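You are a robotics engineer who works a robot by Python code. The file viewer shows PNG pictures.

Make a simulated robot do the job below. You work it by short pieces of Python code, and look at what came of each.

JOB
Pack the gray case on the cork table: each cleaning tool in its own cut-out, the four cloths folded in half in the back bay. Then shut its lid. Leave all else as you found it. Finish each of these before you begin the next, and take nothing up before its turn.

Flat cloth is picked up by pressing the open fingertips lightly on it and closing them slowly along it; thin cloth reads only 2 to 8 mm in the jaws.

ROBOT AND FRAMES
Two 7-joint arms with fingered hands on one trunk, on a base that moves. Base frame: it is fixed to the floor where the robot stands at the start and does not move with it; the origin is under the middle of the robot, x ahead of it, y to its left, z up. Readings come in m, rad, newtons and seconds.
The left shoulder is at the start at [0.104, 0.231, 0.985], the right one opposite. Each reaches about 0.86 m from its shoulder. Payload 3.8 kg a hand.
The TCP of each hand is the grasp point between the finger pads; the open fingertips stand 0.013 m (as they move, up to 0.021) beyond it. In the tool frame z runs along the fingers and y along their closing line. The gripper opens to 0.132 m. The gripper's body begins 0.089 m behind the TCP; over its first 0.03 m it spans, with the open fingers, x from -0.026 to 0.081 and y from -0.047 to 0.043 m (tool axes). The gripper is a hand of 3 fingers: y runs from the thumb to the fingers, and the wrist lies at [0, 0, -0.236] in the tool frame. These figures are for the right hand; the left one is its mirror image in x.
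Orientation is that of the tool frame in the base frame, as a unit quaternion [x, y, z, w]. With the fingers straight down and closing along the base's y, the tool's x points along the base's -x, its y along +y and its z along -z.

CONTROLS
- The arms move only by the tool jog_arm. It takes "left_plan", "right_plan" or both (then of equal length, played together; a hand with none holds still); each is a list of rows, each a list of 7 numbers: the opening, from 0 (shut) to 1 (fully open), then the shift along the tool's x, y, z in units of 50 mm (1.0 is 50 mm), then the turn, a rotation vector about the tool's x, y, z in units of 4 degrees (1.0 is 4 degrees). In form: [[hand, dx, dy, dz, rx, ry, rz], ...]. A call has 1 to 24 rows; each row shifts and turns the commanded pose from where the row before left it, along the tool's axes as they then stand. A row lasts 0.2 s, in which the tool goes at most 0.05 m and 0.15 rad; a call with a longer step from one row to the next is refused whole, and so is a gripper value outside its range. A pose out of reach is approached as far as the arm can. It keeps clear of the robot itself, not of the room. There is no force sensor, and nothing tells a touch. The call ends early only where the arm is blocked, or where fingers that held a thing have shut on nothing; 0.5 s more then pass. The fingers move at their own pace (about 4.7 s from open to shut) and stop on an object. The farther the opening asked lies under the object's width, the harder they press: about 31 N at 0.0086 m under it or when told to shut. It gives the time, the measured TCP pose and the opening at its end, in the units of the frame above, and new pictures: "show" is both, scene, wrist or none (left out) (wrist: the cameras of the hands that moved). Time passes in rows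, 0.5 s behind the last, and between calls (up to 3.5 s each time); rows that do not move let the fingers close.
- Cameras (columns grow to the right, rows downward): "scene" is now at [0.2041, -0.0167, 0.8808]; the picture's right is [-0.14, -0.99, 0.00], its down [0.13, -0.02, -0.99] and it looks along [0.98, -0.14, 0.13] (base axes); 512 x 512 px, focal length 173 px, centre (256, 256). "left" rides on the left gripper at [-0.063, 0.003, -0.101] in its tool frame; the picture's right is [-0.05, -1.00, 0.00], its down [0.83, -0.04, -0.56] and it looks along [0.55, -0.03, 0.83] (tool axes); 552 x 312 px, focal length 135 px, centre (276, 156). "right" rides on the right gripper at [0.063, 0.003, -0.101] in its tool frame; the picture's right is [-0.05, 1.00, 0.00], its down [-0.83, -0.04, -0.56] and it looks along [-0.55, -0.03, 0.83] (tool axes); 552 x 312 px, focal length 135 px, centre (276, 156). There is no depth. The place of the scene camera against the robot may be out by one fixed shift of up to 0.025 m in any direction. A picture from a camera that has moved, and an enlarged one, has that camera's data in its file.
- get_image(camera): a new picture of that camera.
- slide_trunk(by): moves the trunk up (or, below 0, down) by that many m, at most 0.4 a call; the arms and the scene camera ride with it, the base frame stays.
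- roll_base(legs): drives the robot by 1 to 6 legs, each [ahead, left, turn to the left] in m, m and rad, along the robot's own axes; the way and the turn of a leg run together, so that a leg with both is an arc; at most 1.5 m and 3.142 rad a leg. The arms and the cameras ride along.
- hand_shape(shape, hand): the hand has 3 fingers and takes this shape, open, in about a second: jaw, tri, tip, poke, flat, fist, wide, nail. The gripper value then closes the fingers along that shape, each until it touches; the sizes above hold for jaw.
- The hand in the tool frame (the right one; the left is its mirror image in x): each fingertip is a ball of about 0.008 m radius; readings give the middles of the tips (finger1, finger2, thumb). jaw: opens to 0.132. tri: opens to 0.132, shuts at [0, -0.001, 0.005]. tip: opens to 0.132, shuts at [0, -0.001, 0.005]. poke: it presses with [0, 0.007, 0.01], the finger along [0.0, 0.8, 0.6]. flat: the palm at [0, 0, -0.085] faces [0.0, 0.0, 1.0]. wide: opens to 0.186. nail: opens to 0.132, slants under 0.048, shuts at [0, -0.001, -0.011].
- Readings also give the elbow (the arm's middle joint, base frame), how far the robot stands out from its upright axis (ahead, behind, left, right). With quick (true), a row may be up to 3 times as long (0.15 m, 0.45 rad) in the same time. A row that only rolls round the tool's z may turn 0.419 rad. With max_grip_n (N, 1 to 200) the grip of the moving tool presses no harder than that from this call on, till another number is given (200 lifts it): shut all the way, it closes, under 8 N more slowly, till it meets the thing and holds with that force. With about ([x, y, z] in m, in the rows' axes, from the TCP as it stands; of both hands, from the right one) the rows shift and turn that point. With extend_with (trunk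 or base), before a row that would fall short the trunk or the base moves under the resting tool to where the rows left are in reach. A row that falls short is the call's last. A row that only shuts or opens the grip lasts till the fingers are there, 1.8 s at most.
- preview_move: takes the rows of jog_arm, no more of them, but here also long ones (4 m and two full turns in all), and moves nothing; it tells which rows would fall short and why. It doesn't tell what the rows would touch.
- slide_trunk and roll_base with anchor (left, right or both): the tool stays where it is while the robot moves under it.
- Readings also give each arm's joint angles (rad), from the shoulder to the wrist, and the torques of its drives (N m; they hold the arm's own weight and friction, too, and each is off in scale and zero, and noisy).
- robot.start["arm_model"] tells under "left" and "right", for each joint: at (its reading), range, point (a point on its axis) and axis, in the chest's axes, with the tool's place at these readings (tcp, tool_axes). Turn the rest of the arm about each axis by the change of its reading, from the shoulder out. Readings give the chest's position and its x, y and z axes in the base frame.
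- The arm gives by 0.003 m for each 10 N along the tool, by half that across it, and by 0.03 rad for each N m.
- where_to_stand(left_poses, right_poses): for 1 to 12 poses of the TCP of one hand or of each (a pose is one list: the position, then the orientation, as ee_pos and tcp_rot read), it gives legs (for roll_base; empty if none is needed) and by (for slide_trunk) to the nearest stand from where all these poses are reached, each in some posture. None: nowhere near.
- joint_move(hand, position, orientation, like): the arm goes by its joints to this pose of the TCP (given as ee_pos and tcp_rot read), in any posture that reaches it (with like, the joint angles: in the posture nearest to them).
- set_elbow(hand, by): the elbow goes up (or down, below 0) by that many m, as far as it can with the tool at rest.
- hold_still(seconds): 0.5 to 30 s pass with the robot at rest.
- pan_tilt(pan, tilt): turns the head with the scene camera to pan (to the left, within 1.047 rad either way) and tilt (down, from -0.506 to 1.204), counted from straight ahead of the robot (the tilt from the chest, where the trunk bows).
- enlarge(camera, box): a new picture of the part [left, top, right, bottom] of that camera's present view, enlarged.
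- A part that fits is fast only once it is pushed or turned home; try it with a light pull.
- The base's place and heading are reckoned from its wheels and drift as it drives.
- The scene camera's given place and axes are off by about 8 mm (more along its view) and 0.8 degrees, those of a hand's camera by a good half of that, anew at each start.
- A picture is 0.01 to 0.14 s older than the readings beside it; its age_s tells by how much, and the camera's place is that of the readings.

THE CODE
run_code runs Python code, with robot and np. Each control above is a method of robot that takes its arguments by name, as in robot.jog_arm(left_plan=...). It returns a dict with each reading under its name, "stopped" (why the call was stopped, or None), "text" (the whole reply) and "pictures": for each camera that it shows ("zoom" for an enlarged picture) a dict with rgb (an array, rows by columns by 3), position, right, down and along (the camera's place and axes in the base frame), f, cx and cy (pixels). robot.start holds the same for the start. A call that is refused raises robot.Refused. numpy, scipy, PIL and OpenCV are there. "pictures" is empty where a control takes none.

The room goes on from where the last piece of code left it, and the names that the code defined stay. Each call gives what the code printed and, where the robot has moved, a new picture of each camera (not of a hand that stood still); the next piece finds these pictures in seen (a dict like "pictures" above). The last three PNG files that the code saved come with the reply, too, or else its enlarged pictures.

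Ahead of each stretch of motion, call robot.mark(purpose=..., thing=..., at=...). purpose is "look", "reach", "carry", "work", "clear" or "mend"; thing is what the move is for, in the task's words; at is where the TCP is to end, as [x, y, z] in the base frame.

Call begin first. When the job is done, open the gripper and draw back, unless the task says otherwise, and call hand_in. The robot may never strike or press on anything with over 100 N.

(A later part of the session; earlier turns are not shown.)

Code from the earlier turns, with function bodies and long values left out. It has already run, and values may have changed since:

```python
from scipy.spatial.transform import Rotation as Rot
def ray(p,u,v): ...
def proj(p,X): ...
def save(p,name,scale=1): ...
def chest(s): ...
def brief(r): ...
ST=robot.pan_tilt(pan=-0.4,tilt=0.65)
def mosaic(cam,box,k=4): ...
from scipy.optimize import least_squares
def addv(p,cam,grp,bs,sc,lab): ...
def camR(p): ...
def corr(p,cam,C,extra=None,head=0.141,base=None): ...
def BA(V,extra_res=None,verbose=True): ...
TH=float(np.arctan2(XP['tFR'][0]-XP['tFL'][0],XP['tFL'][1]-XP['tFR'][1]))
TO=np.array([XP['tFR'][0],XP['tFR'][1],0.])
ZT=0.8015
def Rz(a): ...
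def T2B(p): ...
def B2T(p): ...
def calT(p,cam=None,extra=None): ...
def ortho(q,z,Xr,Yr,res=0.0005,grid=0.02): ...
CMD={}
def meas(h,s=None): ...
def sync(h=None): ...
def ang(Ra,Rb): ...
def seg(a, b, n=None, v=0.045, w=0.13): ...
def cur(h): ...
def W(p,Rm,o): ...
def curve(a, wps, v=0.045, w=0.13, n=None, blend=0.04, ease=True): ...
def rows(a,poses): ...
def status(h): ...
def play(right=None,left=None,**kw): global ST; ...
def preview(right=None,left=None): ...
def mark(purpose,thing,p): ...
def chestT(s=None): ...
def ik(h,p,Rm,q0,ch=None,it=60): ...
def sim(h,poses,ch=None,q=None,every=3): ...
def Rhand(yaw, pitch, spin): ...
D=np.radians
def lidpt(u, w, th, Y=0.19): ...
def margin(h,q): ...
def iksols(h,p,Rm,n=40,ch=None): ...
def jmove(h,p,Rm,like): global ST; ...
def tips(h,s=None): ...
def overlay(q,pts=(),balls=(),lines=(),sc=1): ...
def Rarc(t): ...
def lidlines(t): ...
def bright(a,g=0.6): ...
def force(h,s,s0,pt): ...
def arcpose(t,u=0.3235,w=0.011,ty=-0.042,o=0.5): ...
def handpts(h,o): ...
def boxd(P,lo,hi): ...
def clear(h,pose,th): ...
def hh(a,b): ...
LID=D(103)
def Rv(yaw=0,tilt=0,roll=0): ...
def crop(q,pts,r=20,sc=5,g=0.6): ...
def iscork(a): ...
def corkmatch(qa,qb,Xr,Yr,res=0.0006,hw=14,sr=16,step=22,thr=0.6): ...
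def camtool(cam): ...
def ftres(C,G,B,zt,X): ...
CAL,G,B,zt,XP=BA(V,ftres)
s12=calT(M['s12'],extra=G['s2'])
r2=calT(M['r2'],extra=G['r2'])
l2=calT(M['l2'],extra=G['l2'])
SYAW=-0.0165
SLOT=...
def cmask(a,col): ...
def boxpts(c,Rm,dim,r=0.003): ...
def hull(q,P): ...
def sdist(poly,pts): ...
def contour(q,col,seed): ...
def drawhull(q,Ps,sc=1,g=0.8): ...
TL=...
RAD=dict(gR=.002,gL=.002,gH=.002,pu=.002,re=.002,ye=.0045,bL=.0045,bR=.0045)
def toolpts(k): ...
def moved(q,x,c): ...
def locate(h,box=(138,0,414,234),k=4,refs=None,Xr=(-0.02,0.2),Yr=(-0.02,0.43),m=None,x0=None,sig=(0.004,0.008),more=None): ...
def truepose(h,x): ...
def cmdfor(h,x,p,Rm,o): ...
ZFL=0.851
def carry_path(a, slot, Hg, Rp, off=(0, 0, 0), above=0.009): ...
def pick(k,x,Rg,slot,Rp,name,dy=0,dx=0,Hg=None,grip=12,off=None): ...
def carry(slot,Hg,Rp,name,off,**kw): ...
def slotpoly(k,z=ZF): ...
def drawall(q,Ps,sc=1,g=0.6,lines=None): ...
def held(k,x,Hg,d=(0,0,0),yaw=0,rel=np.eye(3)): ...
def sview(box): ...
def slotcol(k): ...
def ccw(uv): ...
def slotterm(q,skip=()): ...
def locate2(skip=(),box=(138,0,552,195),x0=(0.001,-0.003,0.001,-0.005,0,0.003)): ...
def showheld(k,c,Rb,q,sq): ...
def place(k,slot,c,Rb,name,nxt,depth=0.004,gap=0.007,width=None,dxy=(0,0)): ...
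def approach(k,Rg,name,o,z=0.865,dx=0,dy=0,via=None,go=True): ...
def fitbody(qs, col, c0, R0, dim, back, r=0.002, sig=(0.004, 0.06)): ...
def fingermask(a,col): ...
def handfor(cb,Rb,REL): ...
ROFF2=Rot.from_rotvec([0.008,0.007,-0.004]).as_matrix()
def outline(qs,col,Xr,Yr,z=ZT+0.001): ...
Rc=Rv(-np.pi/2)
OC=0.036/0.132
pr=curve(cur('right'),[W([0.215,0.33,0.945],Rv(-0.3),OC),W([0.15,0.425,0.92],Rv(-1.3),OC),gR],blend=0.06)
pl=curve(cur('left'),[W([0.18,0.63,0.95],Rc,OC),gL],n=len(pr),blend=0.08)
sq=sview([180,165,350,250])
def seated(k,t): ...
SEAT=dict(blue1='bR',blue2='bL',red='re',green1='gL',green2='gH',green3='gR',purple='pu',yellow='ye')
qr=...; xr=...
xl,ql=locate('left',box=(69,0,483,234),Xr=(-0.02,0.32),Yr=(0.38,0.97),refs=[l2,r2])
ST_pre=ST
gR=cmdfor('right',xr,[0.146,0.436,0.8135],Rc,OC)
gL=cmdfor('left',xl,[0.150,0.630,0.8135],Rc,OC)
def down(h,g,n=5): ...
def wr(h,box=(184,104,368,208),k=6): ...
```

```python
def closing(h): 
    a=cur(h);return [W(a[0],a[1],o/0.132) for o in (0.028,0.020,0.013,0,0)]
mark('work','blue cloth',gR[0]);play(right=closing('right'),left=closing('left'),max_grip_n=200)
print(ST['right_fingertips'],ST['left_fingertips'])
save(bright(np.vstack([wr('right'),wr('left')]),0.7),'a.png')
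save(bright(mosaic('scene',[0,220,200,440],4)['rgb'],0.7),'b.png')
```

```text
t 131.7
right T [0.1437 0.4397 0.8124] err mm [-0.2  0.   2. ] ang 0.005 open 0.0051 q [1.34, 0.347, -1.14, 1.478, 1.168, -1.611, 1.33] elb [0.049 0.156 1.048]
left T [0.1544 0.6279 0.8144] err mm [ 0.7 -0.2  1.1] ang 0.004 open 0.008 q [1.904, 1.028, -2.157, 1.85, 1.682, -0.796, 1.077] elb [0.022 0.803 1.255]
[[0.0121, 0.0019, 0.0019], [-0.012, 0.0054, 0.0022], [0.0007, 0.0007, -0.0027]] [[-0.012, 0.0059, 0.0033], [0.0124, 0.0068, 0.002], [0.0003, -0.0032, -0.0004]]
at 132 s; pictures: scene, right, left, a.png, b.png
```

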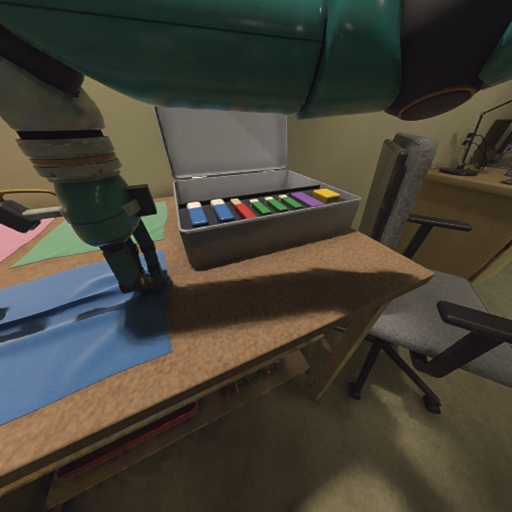

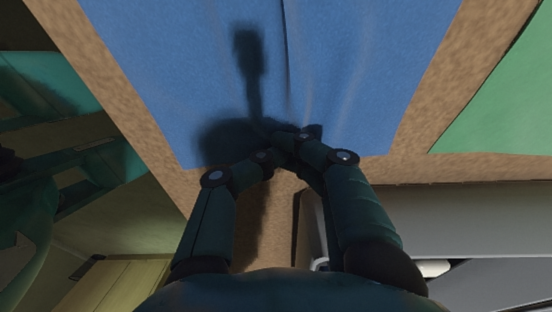

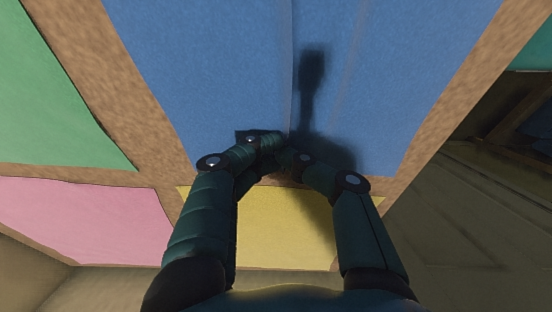

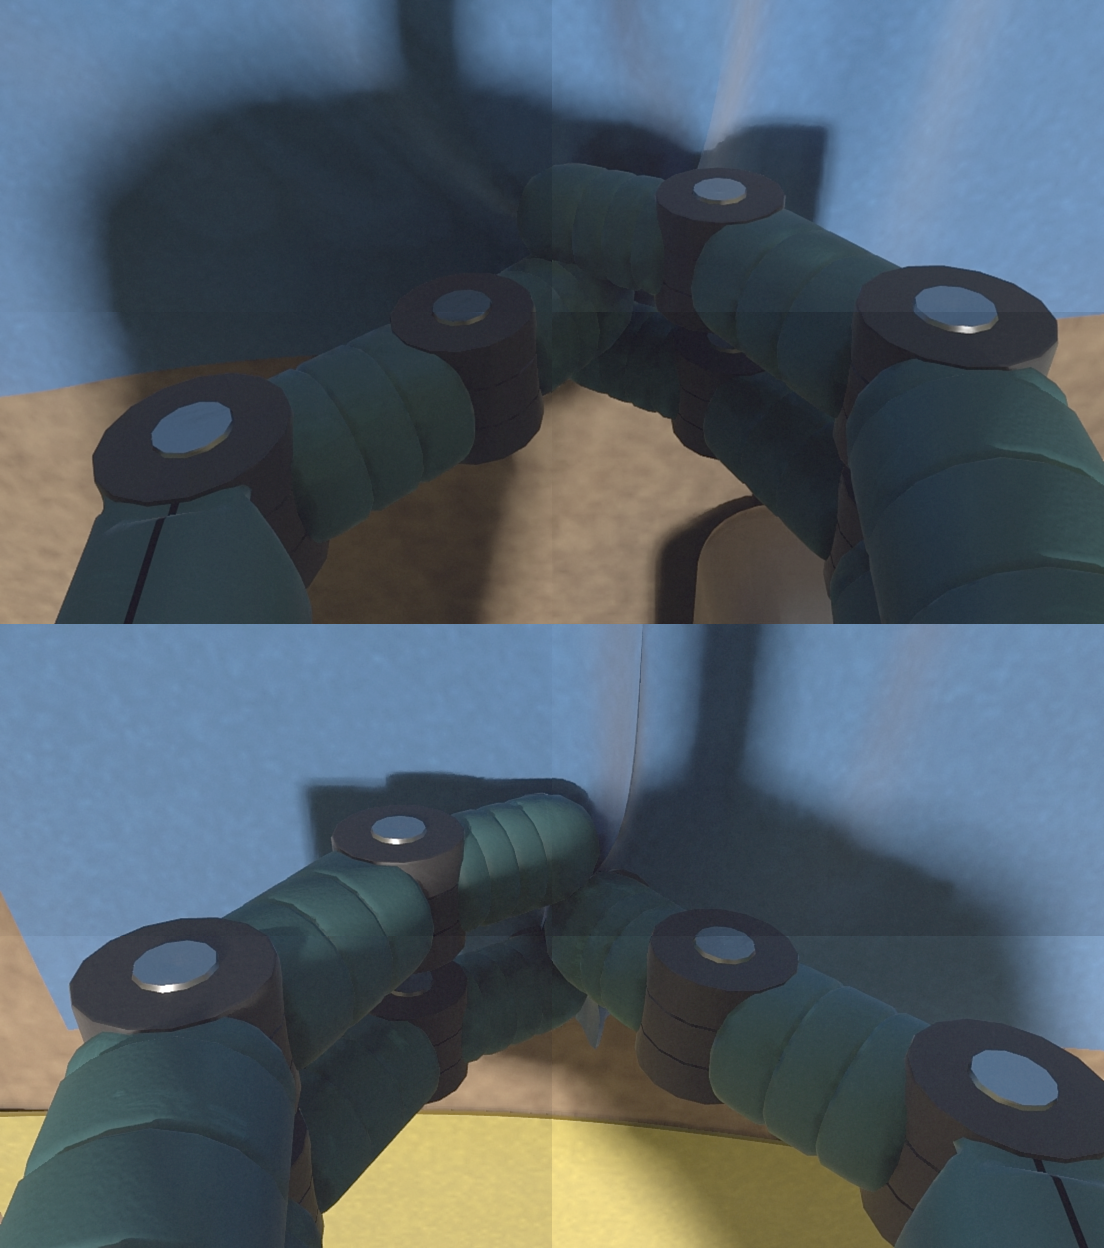

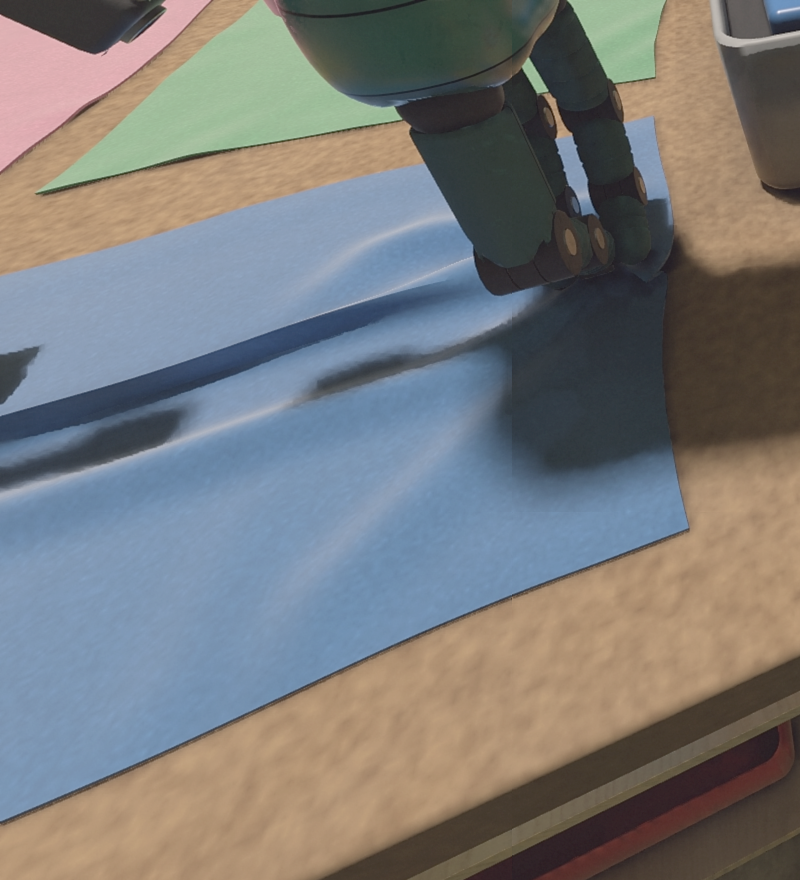

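```python
def up(h,dzs,d=(0,0,0)):
    a=cur(h);return [W(a[0]+[0,0,z]+np.array(d)*z/dzs[-1],a[1],a[2]) for z in dzs]
mark('carry','blue cloth',gR[0]+[0,0,0.045]);play(right=up('right',(0.006,0.016,0.03,0.045)),left=up('left',(0.006,0.016,0.03,0.045)))
print(ST['right_fingertips'],ST['left_fingertips'])
save(bright(np.vstack([wr('right'),wr('left')]),0.7),'a.png')
save(bright(mosaic('scene',[0,200,200,420],4)['rgb'],0.7),'b.png')
```

```text
t 133.1
right T [0.1436 0.4396 0.8563] err mm [-0.4 -0.   0.9] ang 0.005 open 0.0006 q [1.41, 0.379, -1.101, 1.536, 1.239, -1.676, 1.368] elb [0.058 0.153 1.071]
left T [0.1537 0.6285 0.8588] err mm [0.1 0.4 0.5] ang 0.004 open 0.0048 q [2.009, 1.093, -2.152, 1.906, 1.756, -0.864, 1.04] elb [0.009 0.813 1.283]
[[0.0118, 0.0015, 0.0018], [-0.0122, 0.005, 0.0024], [0.0002, 0.0007, -0.0024]] [[-0.012, 0.0059, 0.0033], [0.0118, 0.0059, 0.0028], [-0.0002, -0.0034, -0.0001]]
at 133 s; pictures: scene, right, left, a.png, b.png
```

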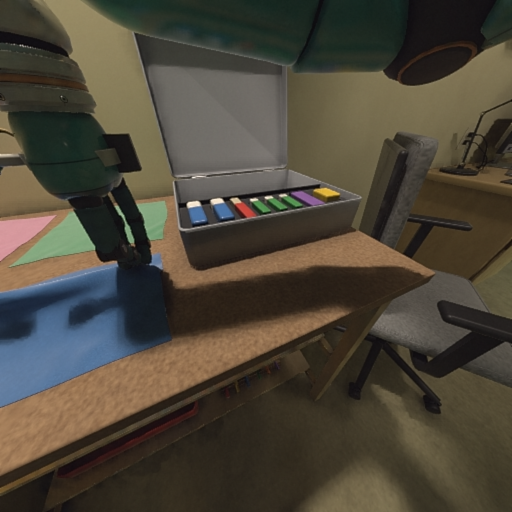

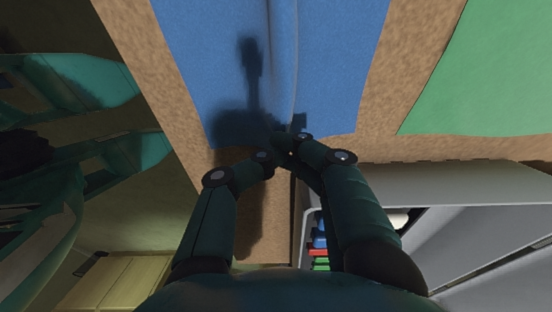

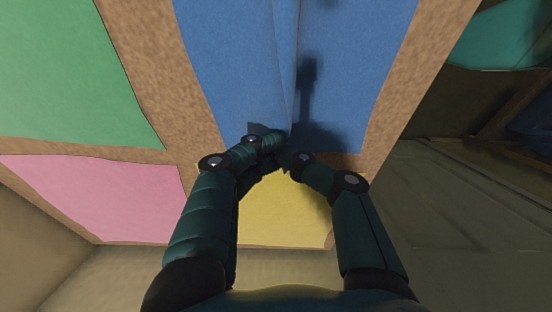

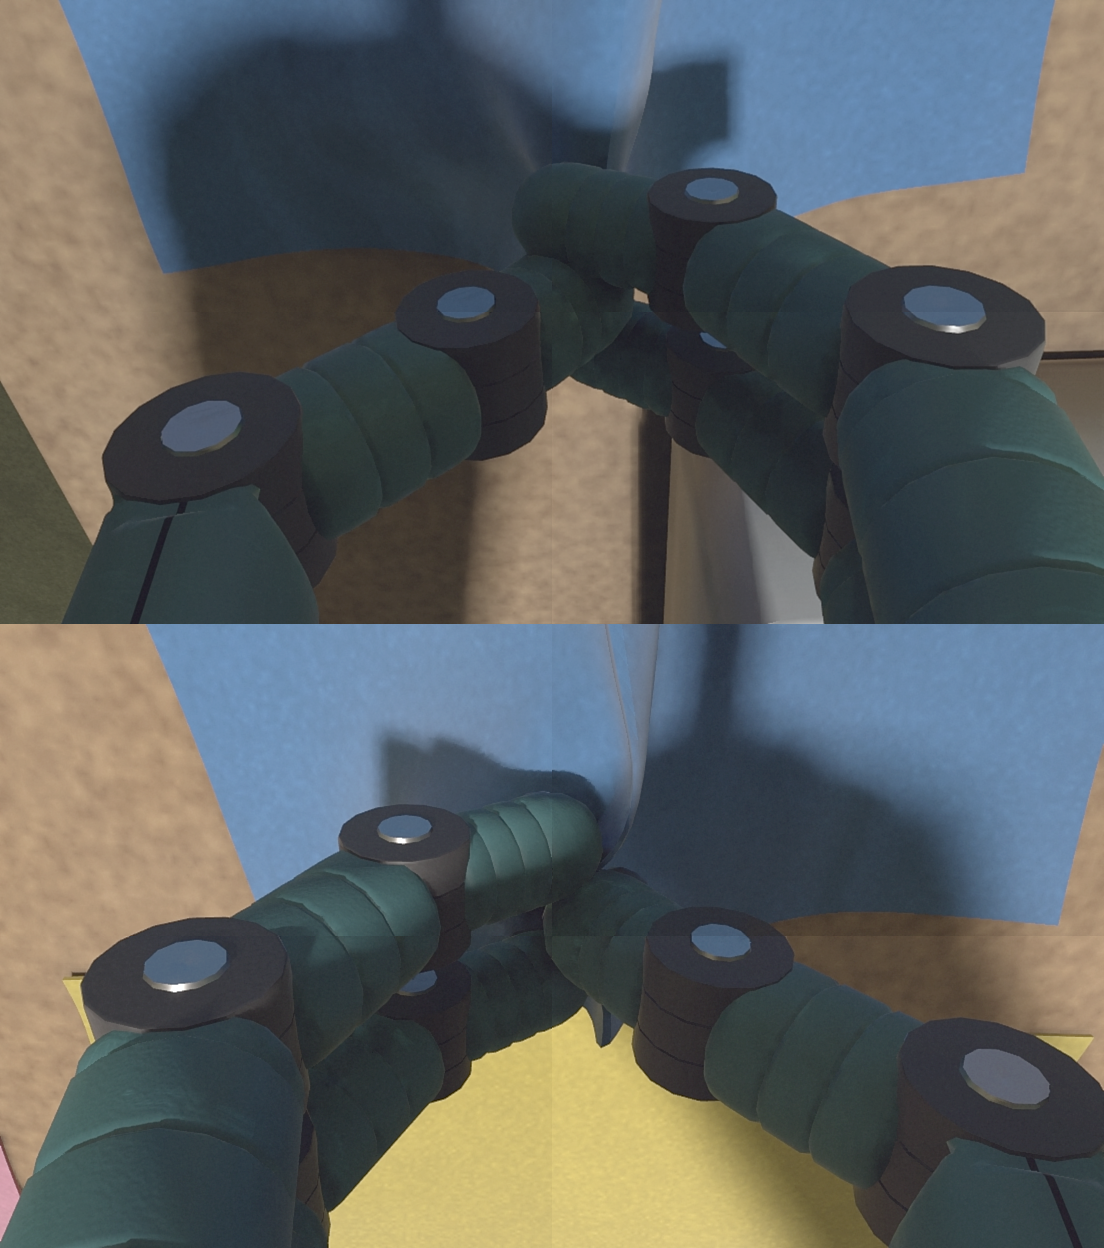

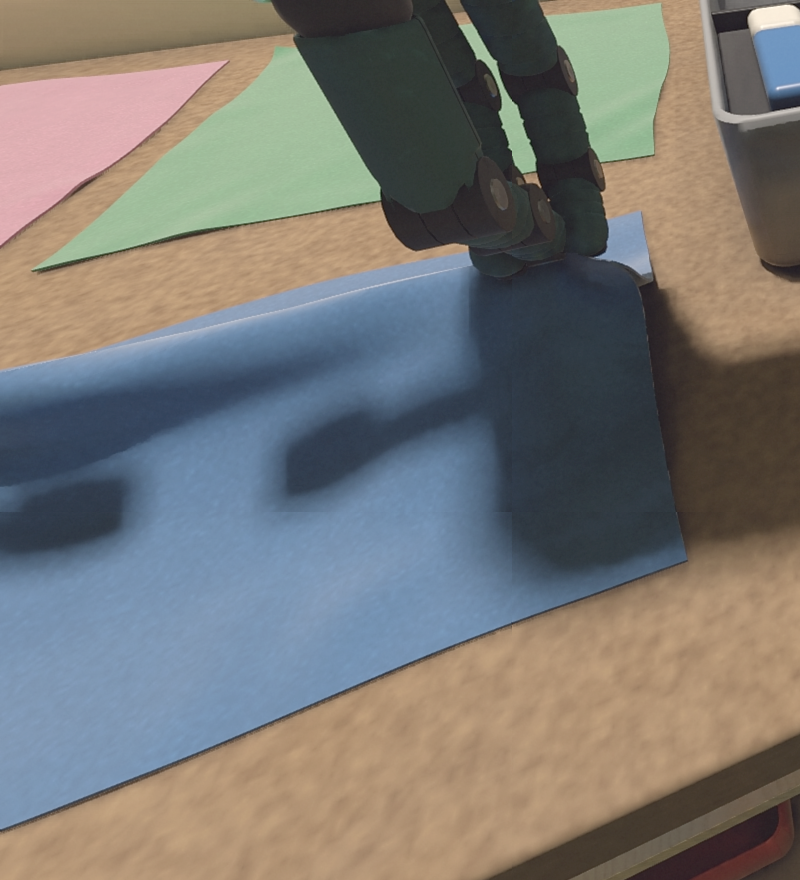

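```python
FLOOR=0.808
def chest_at(X,Y,yaw=0.0,s=None):
    s=s or ST;b=s['robot x, y, heading'];c,C=chest(s);Rb_=Rz(b[2]);cl=Rb_.T@(c-[b[0],b[1],0]);return np.array([X,Y,0])+Rz(yaw)@cl,Rz(yaw)@Rb_.T@C
def baseT(s=None):
    b=(s or ST)['robot x, y, heading'];p=B2T([b[0],b[1],0]);return p[0],p[1],b[2]-TH
def Rt_(tilt,yaw=SYAW): return Rhand(yaw,np.pi/2-D(tilt),D(-90))
def baypose(X,z,tilt,side,sep,o=0.0,Yc=0.189):
    y=side*sep/2;return W([X+y*0.0165,Yc+y,z],Rt_(tilt),o)
def bayclear(h,pose):
    P,r=handpts(h,pose[2]);P=pose[0]+P@pose[1].T;U=(P-[0.386,0.189,0])@Rz(SYAW)+[0.386,0.189,0]
    bx=dict(foam=([0.17,0.005,0.8],[0.3045,0.373,0.876]),back=([0.468,0.005,0.8],[0.48,0.373,0.88]),left=([0.3,0.368,0.8],[0.48,0.373,0.876]),right=([0.3,0.005,0.8],[0.48,0.01,0.876]),floor=([0.3,0,0.8],[0.48,0.373,FLOOR]))
    o={k:round(float((boxd(U,*b)-r).min()),3) for k,b in bx.items()};o['lid']=clear(h,pose,LID)[1];return o
LAY=[(0.345,0.985,12),(0.335,0.965,12),(0.312,0.942,14),(0.322,0.930,17),(0.345,0.912,23),(0.372,0.888,30),(0.40,0.864,36),(0.422,0.847,40),(0.434,0.838,42)]
for p_ in LAY[2::2]: print(p_,bayclear('left',baypose(*p_,1,0.194)))
print('open',bayclear('left',baypose(*LAY[-1],1,0.194,0.17)),bayclear('right',baypose(*LAY[-1],-1,0.194,0.17)))
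print(baseT());bx,by,_=baseT();SB=np.array([-0.21,0.30]);sh=np.array([bx-SB[0],by-SB[1],0])
paths={}
for h,side in(('right',-1),('left',1)):
    a=cur(h);e=baypose(0.345,1.025,12,side,0.1885);e=W(e[0]+sh,e[1],0.0)
    paths[h]=curve(a,[W([a[0][0],a[0][1],0.975],a[1],0.0),W([a[0][0]+0.02,a[0][1]-0.04,1.025],a[1],0.0),e],n=14,blend=0.06)
    q_=sim(h,paths[h],every=4);print('lay');sim(h,[baypose(*p_,side,0.194) for p_ in LAY],ch=chest_at(*SB),q=q_,every=4)
print(CMD['left'][0]-CMD['right'][0]);r=preview(**paths)
```

```text
(0.312, 0.942, 14) {'foam': 0.051, 'back': 0.143, 'left': 0.086, 'right': 0.251, 'floor': 0.119, 'lid': 0.141}
(0.345, 0.912, 23) {'foam': 0.025, 'back': 0.104, 'left': 0.07, 'right': 0.231, 'floor': 0.088, 'lid': 0.111}
(0.4, 0.864, 36) {'foam': 0.024, 'back': 0.042, 'left': 0.059, 'right': 0.205, 'floor': 0.037, 'lid': 0.053}
(0.434, 0.838, 42) {'foam': 0.024, 'back': 0.009, 'left': 0.056, 'right': 0.197, 'floor': 0.008, 'lid': 0.021}
open {'foam': 0.024, 'back': 0.004, 'left': 0.056, 'right': 0.197, 'floor': 0.003, 'lid': 0.015} {'foam': 0.024, 'back': 0.004, 'left': 0.196, 'right': 0.057, 'floor': 0.003, 'lid': 0.018}
(np.float64(-0.2886014714704284), np.float64(0.4054838982171904), -0.0035795127449495534)
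0 [0.144 0.44  0.871] e 0.0000 [ 1.46  0.4  -1.12  1.54  1.29 -1.67  1.38] elb [0.06 0.15 1.09] wr [0.15 0.44 1.11]
4 [0.151 0.426 0.992] e 0.0000 [ 1.75  0.54 -1.16  1.58  1.61 -1.69  1.4 ] elb [0.08 0.14 1.19] wr [0.15 0.43 1.23]
8 [0.202 0.325 1.025] e 0.0000 [ 1.82  0.83 -1.26  1.64  1.68 -1.6   1.21] elb [0.05 0.06 1.24] wr [0.19 0.32 1.26]
12 [0.258 0.214 1.025] e 0.0000 [ 1.79  1.07 -1.33  1.64  1.61 -1.47  0.97] elb [ 0.02 -0.01  1.25] wr [0.21 0.21 1.26]
13 [0.265 0.2   1.025] e 0.0000 [ 1.79  1.1  -1.34  1.63  1.61 -1.45  0.94] elb [ 0.01 -0.02  1.25] wr [0.22 0.2  1.26]
lay
0 [0.343 0.092 0.985] e 0.0000 [ 1.73  1.1  -1.37  1.65  1.56 -1.38  0.96] elb [ 0.09 -0.13  1.23] wr [0.29 0.09 1.22]
4 [0.343 0.092 0.912] e 0.0000 [ 1.6   1.13 -1.45  1.84  1.21 -1.16  1.2 ] elb [ 0.08 -0.14  1.2 ] wr [0.25 0.09 1.13]
8 [0.432 0.092 0.838] e 0.0000 [ 1.4   0.95 -1.48  1.61  0.64 -0.92  1.41] elb [ 0.1  -0.12  1.13] wr [0.27 0.09 1.01]
0 [0.154 0.628 0.874] e 0.0000 [ 2.    1.13 -2.08  1.92  1.74 -0.93  1.05] elb [0.   0.82 1.28] wr [0.15 0.63 1.11]
4 [0.161 0.614 0.993] e 0.0000 [ 2.09  1.23 -1.83  1.91  1.9  -1.26  0.99] elb [-0.02  0.84  1.31] wr [0.16 0.61 1.23]
8 [0.209 0.513 1.025] e 0.0000 [ 2.09  0.95 -1.69  1.68  1.89 -1.32  1.09] elb [0.03 0.76 1.31] wr [0.19 0.51 1.26]
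12 [0.261 0.403 1.025] e 0.0000 [ 2.08  0.61 -1.63  1.35  1.8  -1.32  1.13] elb [0.06 0.66 1.29] wr [0.22 0.4  1.26]
13 [0.268 0.389 1.025] e 0.0000 [ 2.08  0.56 -1.62  1.29  1.79 -1.33  1.13] elb [0.06 0.64 1.29] wr [0.22 0.39 1.26]
lay
0 [0.347 0.286 0.985] e 0.0000 [ 2.02  0.55 -1.64  1.32  1.73 -1.27  1.15] elb [0.14 0.54 1.27] wr [0.3  0.29 1.22]
4 [0.347 0.286 0.912] e 0.0000 [ 1.94  0.54 -1.73  1.52  1.38 -1.09  1.47] elb [0.15 0.55 1.24] wr [0.25 0.29 1.13]
8 [0.436 0.286 0.838] e 0.0000 [ 1.74  0.39 -1.81  1.27  0.84 -0.94  1.68] elb [0.16 0.52 1.16] wr [0.28 0.29 1.01]
[0.0097 0.1884 0.0028]
every row is in reach
left fingertips at the last pose, as now bent (base frame): [[0.839, -0.045, 1.024], [0.836, -0.022, 1.024], [0.828, -0.035, 1.025]]
right fingertips at the last pose, as now bent (base frame): [[0.854, -0.209, 1.024], [0.862, -0.233, 1.024], [0.855, -0.221, 1.028]]
at 133 s; pictures: scene
```

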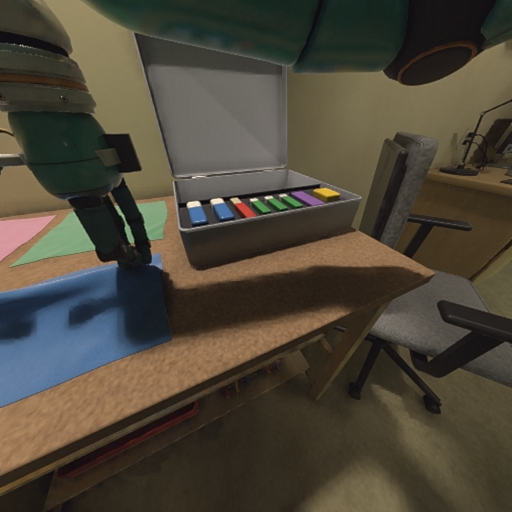

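```python
mark('carry','blue cloth',paths['right'][-1][0]);play(**paths)
print(ST['right_fingertips'],ST['left_fingertips'])
sq=calT(mosaic('scene',[128,60,384,260],4),extra=G['s2']);save(bright(sq['rgb'],0.7),'a.png')
```

```text
t 136.6
right T [0.2647 0.1997 1.026 ] err mm [-0.1 -0.5  1. ] ang 0.005 open 0.0006 q [1.573, 1.025, -1.011, 1.613, 1.452, -1.644, 0.922] elb [ 0.018 -0.016  1.198]
left T [0.2683 0.3881 1.0255] err mm [ 0.3 -0.7  0.5] ang 0.003 open 0.0045 q [2.234, 0.524, -1.892, 1.283, 2.028, -1.154, 1.061] elb [0.045 0.621 1.329]
[[0.0118, 0.0015, 0.0018], [-0.0122, 0.005, 0.0024], [0.0005, 0.0026, -0.0022]] [[-0.012, 0.0059, 0.0033], [0.0118, 0.0059, 0.0028], [-0.0002, -0.0034, -0.0001]]
at 137 s; pictures: scene, right, left, a.png
```

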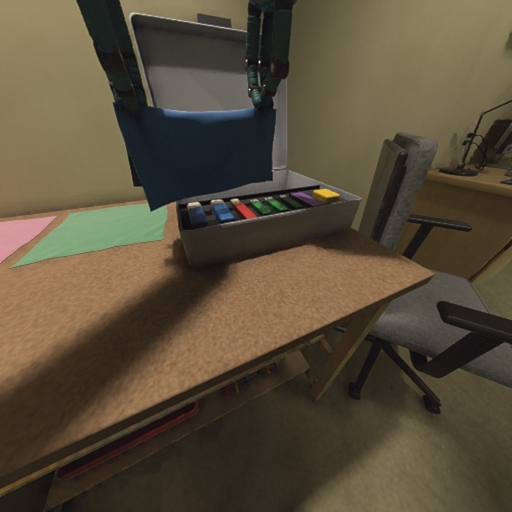

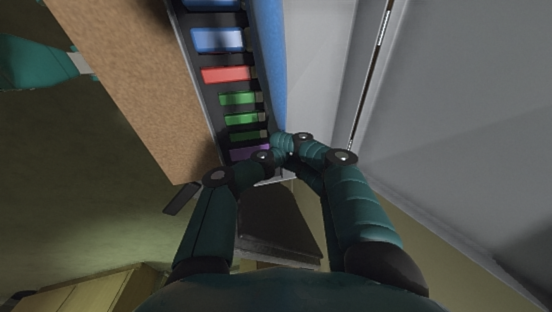

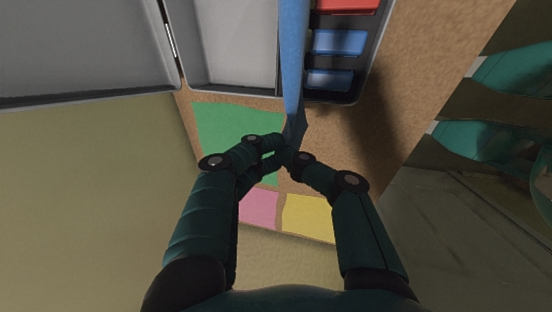

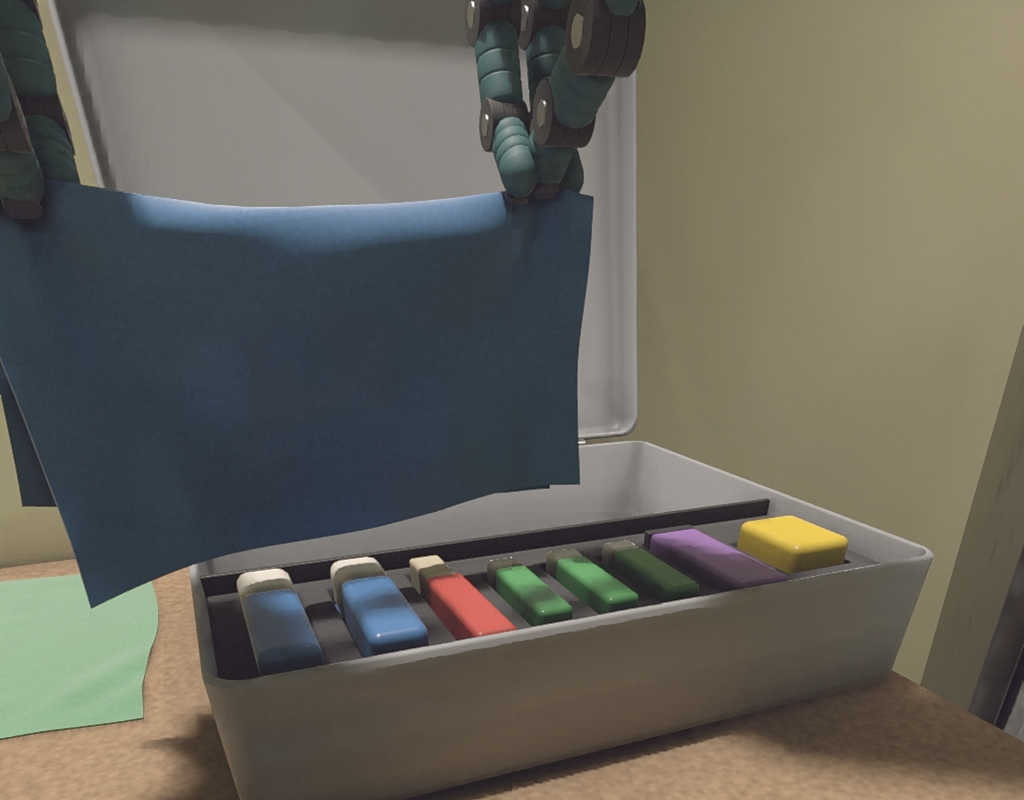

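```python
def hitX(q,u,v,X):
    o,d=ray(q,u,v);return o+d*(X-o[0])/d[0]
for nm,uv in dict(FLc=(92,607),BLc=(22,505),FRc=(579,484),BRc=(549,488),midbot=(340,531),top=(290,207),topR=(593,197)).items(): print(nm,[hitX(sq,*uv,X).round(3) for X in(0.245,0.267,0.29)])
ml=mosaic('left',[230,0,368,210],4);mr=mosaic('right',[230,0,368,210],4)
ql=moved(calT(ml),xl,meas('left')[0]);qr=moved(calT(mr),np.array([0.001,-0.002,0.002,-0.008,-0.007,0.004]),meas('right')[0])
def rayline(q,u,v): return [hitX(q,u,v,X) for X in np.linspace(0.22,0.32,11)]
a=overlay(ql,pts=rayline(sq,92,607)+rayline(sq,22,505),sc=1.5);b=overlay(qr,pts=rayline(sq,579,484),sc=1.5)
save(bright(np.hstack([a,b])),'a.png')
```

```text
FLc [array([0.245, 0.413, 0.886]), array([0.267, 0.416, 0.878]), array([0.29 , 0.42 , 0.869])]
BLc [array([0.245, 0.422, 0.928]), array([0.267, 0.426, 0.923]), array([0.29 , 0.431, 0.917])]
FRc [array([0.245, 0.185, 0.911]), array([0.267, 0.173, 0.905]), array([0.29 , 0.16 , 0.898])]
BRc [array([0.245, 0.202, 0.911]), array([0.267, 0.191, 0.905]), array([0.29 , 0.179, 0.898])]
midbot [array([0.245, 0.306, 0.904]), array([0.267, 0.302, 0.897]), array([0.29 , 0.298, 0.89 ])]
top [array([0.245, 0.306, 1.016]), array([0.267, 0.302, 1.017]), array([0.29 , 0.299, 1.018])]
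topR [array([0.245, 0.186, 1.021]), array([0.267, 0.174, 1.022]), array([0.29 , 0.161, 1.023])]
at 137 s; pictures: a.png
```

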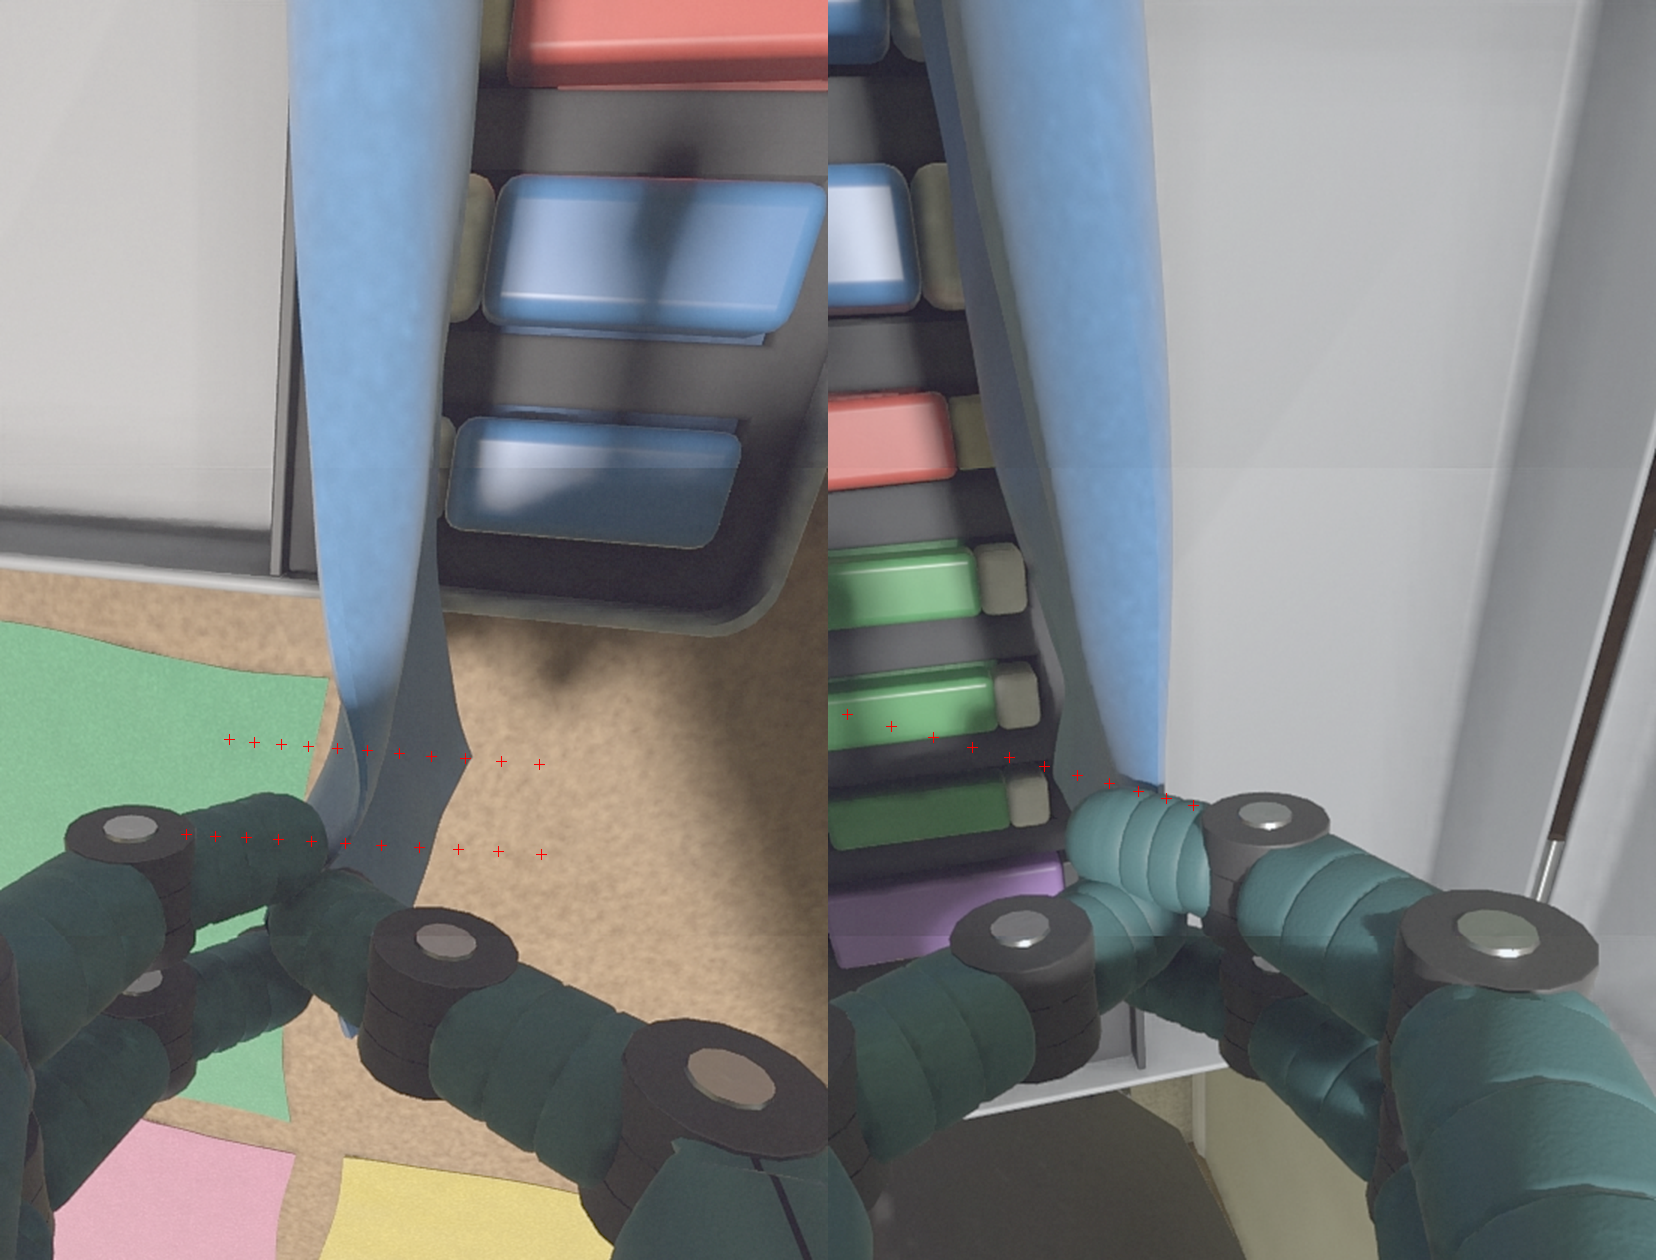

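```python
def roll(X,Y,yaw=None):
    global ST
    bx,by,bh=baseT();yaw=bh if yaw is None else yaw;dth=yaw-bh
    d=Rz(-bh-dth/2)@np.array([X-bx,Y-by,0]);k=1 if abs(dth)<1e-6 else (dth/2)/np.sin(dth/2)
    rel={h:(meas(h)[1].T@(CMD[h][0]-meas(h)[0]),meas(h)[1].T@CMD[h][1]) for h in CMD}
    ST=robot.roll_base(legs=[[float(d[0]*k),float(d[1]*k),float(dth)]]);print('t',ST['t'],ST['stopped'],'base',np.round(baseT(),4),ST['stands out'])
    for h in CMD:
        p,Rm=meas(h);CMD[h]=(p+Rm@rel[h][0],Rm@rel[h][1])
REFS=[r2,s12,l2]
def shiftframe(dx,dy,dth,c):
    # true = Rz(dth)(told-c)+c+d : fold the wheel drift into the table frame
    global TH,TO
    d=np.array([dx,dy,0]);c=np.array([c[0],c[1],0])
    TO=T2B(Rz(-dth)@(-c-d)+c);TH=TH-dth
    for h in CMD: CMD[h]=(Rz(dth)@(CMD[h][0]-c)+c+d,Rz(dth)@CMD[h][1])
def reloc(box=(0,200,448,456),Xr=(-0.02,0.32),Yr=(-0.02,0.7),sr=30,refs=None):
    m=mosaic('scene',box,4)
    for it,s_ in enumerate((sr,6)):
        q=calT(m,extra=G['s2']);mm=[]
        for ref in refs or REFS: mm+=corkmatch(ref,q,Xr,Yr,res=0.0007,hw=14,sr=s_,step=20,thr=0.75)
        if len(mm)<5: print('few',len(mm));return q
        P=np.array([a[0] for a in mm]);uv=np.array([a[2] for a in mm]);c=q['position'].copy()
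        x0=np.zeros(6);x0[:2]=-np.median([a[3] for a in mm],0)[:2]
        def f(x): return np.concatenate([(proj(moved(q,x,c),P)-uv).ravel()/1.5,x[[2,3,4]]/[0.0005,0.001,0.001]])
        x=least_squares(f,x0,loss='cauchy',x_scale=0.003).x;e=np.linalg.norm(proj(moved(q,x,c),P)-uv,axis=1)
        print('reloc n',len(mm),'inl',int((e<2.5).sum()),'med %.2f'%np.median(e),(x*1000).round(1));shiftframe(x[0],x[1],x[5],c)
    print('base',np.round(baseT(),4));return calT(m,extra=G['s2'])
mark('carry','blue cloth',[0.343,0.095,1.025]);roll(-0.21,0.30,0.0)
sq=reloc();save(drawall(sq,[],0.8,0.8),'a.png')
for h in CMD: status(h)
```

```text
t 138.8 None base [-0.2076  0.2948  0.0024] [0.6, 0.28, 0.3, 0.49]
reloc n 124 inl 112 med 0.98 [-0.1  0.  -1.1 -0.4 -2.2  1.4]
reloc n 134 inl 116 med 1.05 [-0.1 -0.1 -1.1  0.  -2.7 -0. ]
base [-0.2079  0.2944  0.0038]
left T [0.3478 0.2839 1.025 ] err mm [ 0.4 -0.7  0.5] ang 0.003 open 0.0045 q [2.234, 0.525, -1.892, 1.285, 2.028, -1.154, 1.061] elb [0.123 0.516 1.329]
right T [0.3449 0.0953 1.0251] err mm [-0.1 -0.5  1. ] ang 0.005 open 0.0006 q [1.573, 1.023, -1.012, 1.613, 1.45, -1.644, 0.922] elb [ 0.1   -0.121  1.197]
at 141 s; pictures: scene, right, left, a.png
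```

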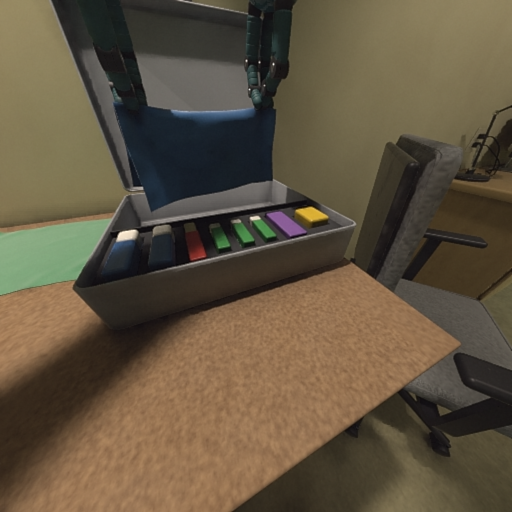

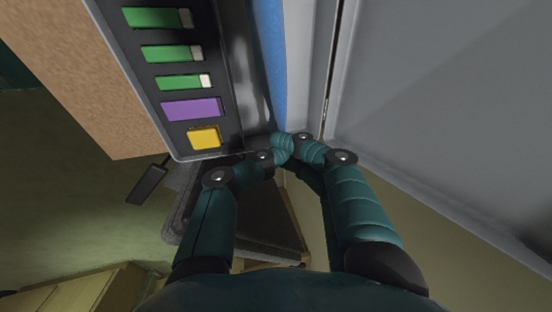

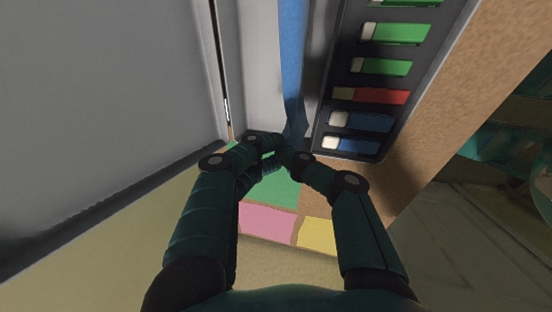

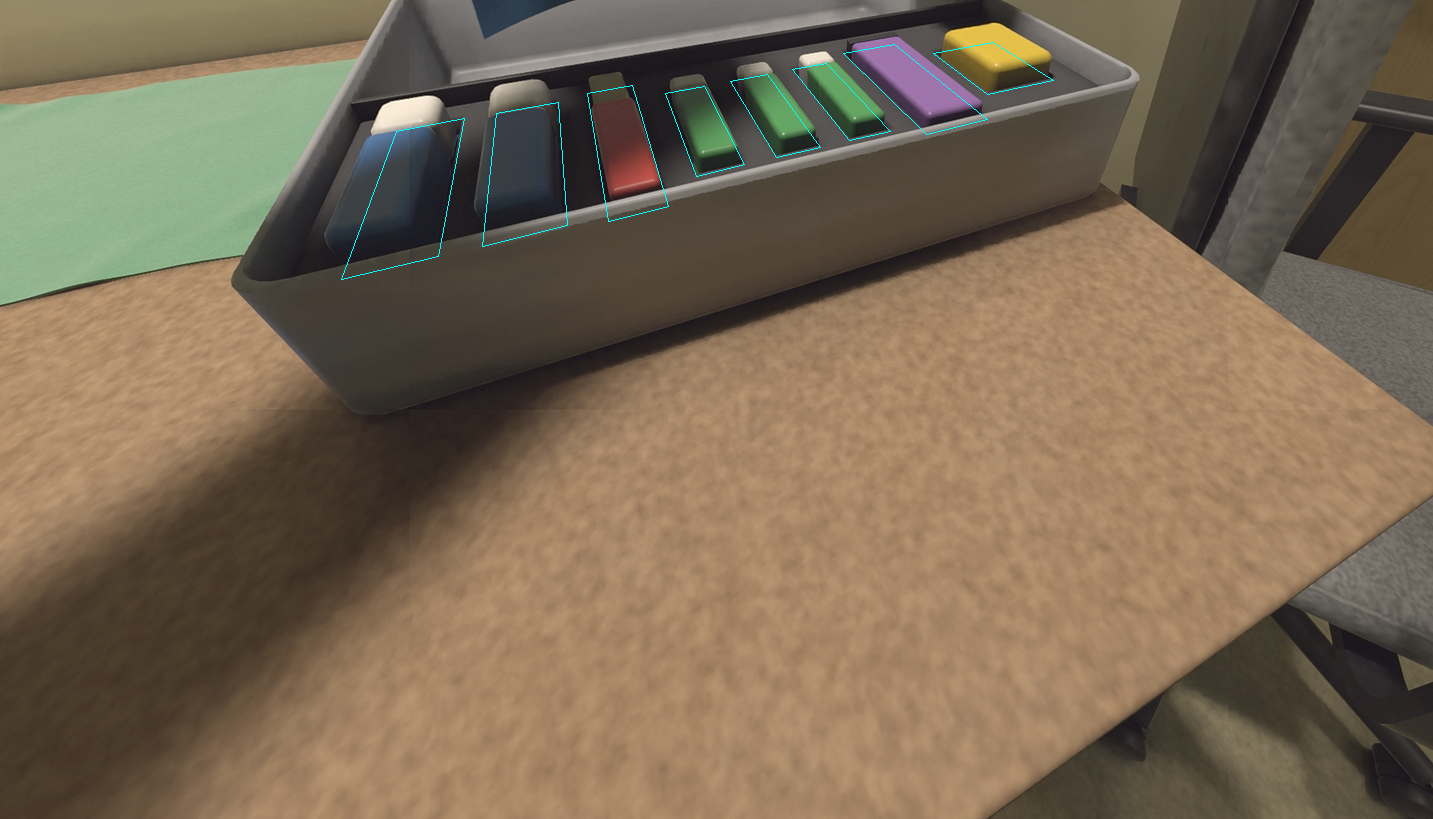

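```python
REFS.append(sq)
xr,qr=locate('right',box=(0,0,276,234),x0=(0.001,-0.002,0.002,-0.008,-0.007,0.004),Xr=(-0.02,0.2),Yr=(-0.02,0.43),refs=[sq,r2])
xl,ql=locate('left',box=(276,0,552,234),x0=xl,Xr=(-0.02,0.32),Yr=(0.1,0.7),refs=[sq,l2,r2])
print('true sep',truepose('left',xl)[0]-truepose('right',xr)[0])
LAY=[(0.348,1.0,12),(0.345,0.98,12),(0.330,0.962,13),(0.313,0.946,14),(0.326,0.928,18),(0.350,0.906,24),(0.380,0.880,31),(0.410,0.856,38),(0.433,0.839,42)]
def laypath(h,side,sep,x_,LAY,dz=0,v=0.02):
    wps=[]
    for X,z,t in LAY:
        b=baypose(X,z+dz,t,side,sep);wps.append(W(b[0]-x_[:3],Rot.from_rotvec(-x_[3:]).as_matrix()@b[1],0.0))
    return wps
def both(wr_,wl_,v=0.02,blend=0.012):
    pr=curve(cur('right'),wr_,v=v,blend=blend);pl=curve(cur('left'),wl_,n=len(pr),v=v,blend=blend);return pr,pl
pr,pl=both(laypath('right',-1,0.1925,xr,LAY),laypath('left',1,0.1925,xl,LAY))
print(len(pr),[round(float(np.linalg.norm(a[0]-b[0])),4) for a,b in zip(pr,pl)]);r=preview(right=pr,left=pl)
if 'every row' in r['text']:
    mark('carry','blue cloth',pr[-1][0]);play(right=pr,left=pl)
    save(bright(np.hstack([mosaic('left',[138,0,414,234],3)['rgb'],mosaic('right',[138,0,414,234],3)['rgb']]),0.7),'a.png')
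```

```text
locate right n 635 inl 629 med px 0.36 true-told mm [ 1.2 -2.3  3.3] mrad [-7.4 -9.9  2.2]
locate left n 720 inl 674 med px 0.33 true-told mm [ 0.   3.4 -1.3] mrad [-2.8 10.7 -1.6]
true sep [ 0.0018  0.1943 -0.0047]
14 [0.188, 0.1869, 0.1869, 0.1869, 0.1869, 0.1869, 0.187, 0.187, 0.187, 0.187, 0.1869, 0.1869, 0.1869, 0.1869]
every row is in reach
left fingertips at the last pose, as now bent (base frame): [[1.02, -0.127, 0.843], [1.017, -0.104, 0.843], [1.01, -0.117, 0.839]]
right fingertips at the last pose, as now bent (base frame): [[1.034, -0.289, 0.836], [1.04, -0.312, 0.838], [1.033, -0.301, 0.84]]
t 144.2
right T [0.4298 0.095  0.8375] err mm [-0.4 -0.   1.8] ang 0.006 open 0.0 q [1.185, 0.902, -1.159, 1.609, 0.597, -1.033, 1.21] elb [ 0.08  -0.124  1.075]
left T [0.435  0.2817 0.8418] err mm [ 0.4 -0.2  1.5] ang 0.007 open 0.0045 q [1.946, 0.283, -2.164, 1.262, 1.025, -0.747, 1.901] elb [0.149 0.472 1.21 ]
at 144 s; pictures: scene, right, left, a.png
```

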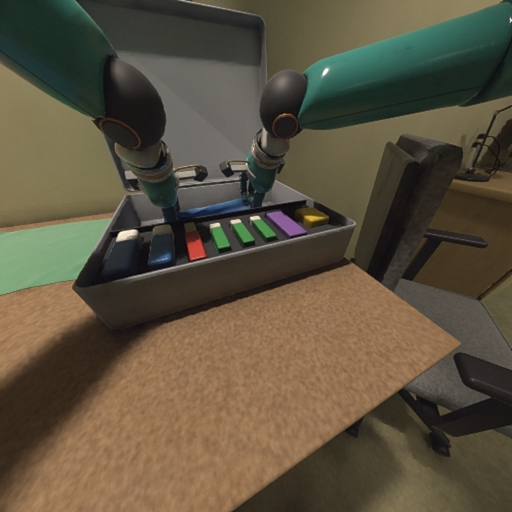

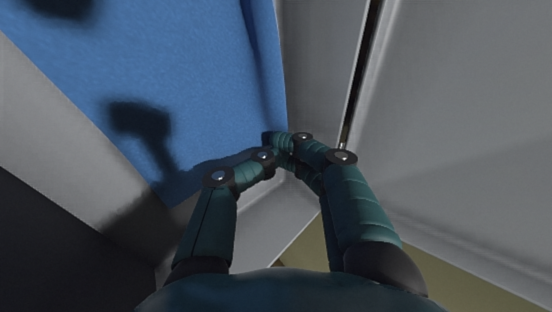

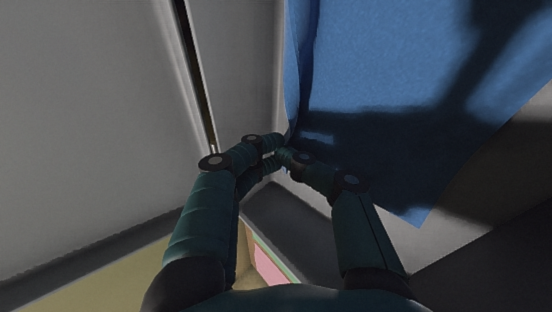

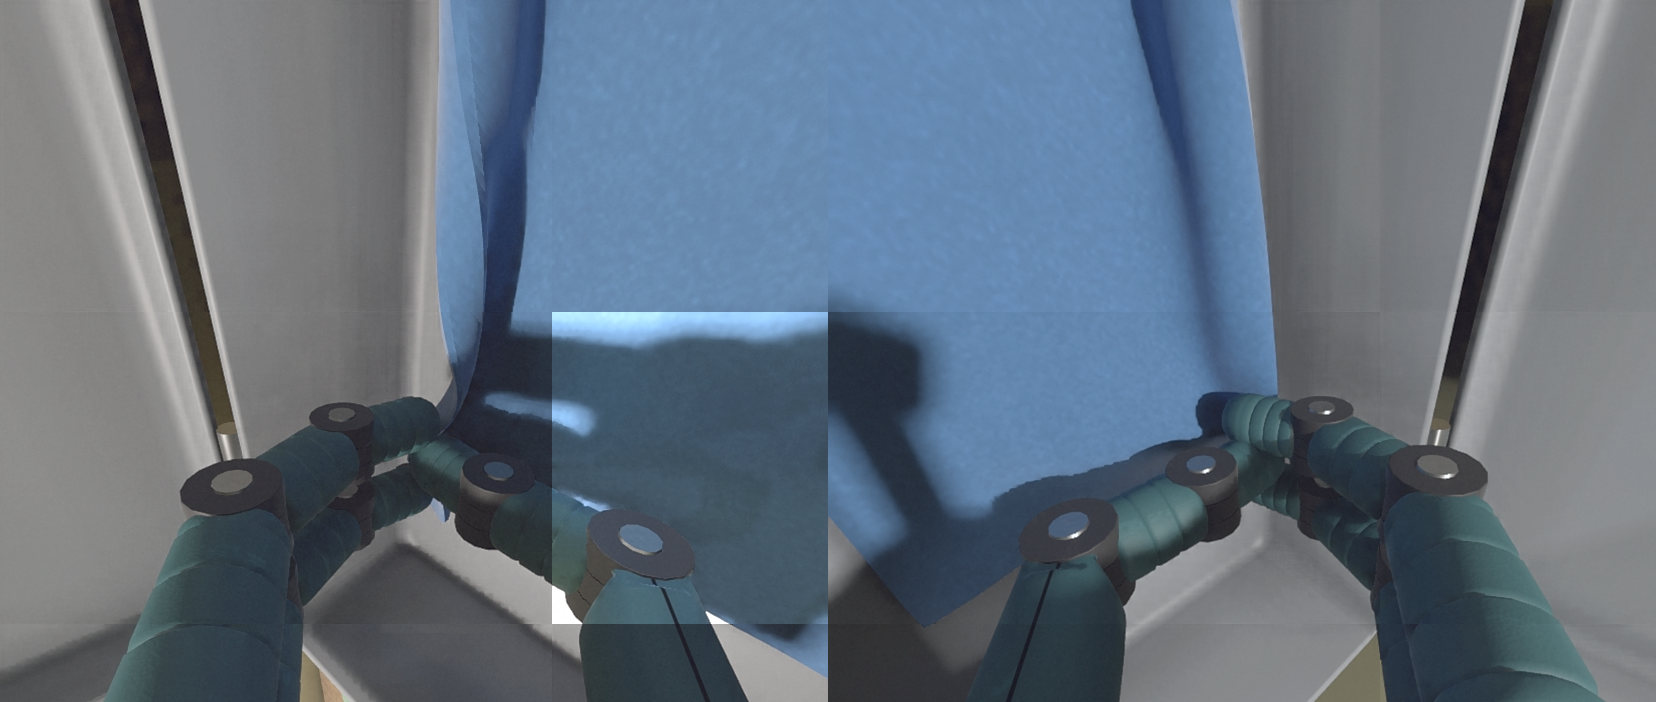

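```python
def wview(h,x_,box=(0,0,552,312),k=2): return moved(calT(mosaic(h,box,k)),x_,meas(h)[0])
def bayview(z=FLOOR+0.003):
    ql,qr=wview('left',xl),wview('right',xr)
    a=ortho(ql,z,(0.28,0.5),(-0.01,0.39),0.0005);b=ortho(qr,z,(0.28,0.5),(-0.01,0.39),0.0005);return ql,qr,bright(np.hstack([a,b]),0.7)
ql,qr,a=bayview();save(a,'a.png')
save(bright(mosaic('scene',[140,150,310,235],6)['rgb'],0.7),'b.png')
```

```text
at 144 s; pictures: a.png, b.png
```

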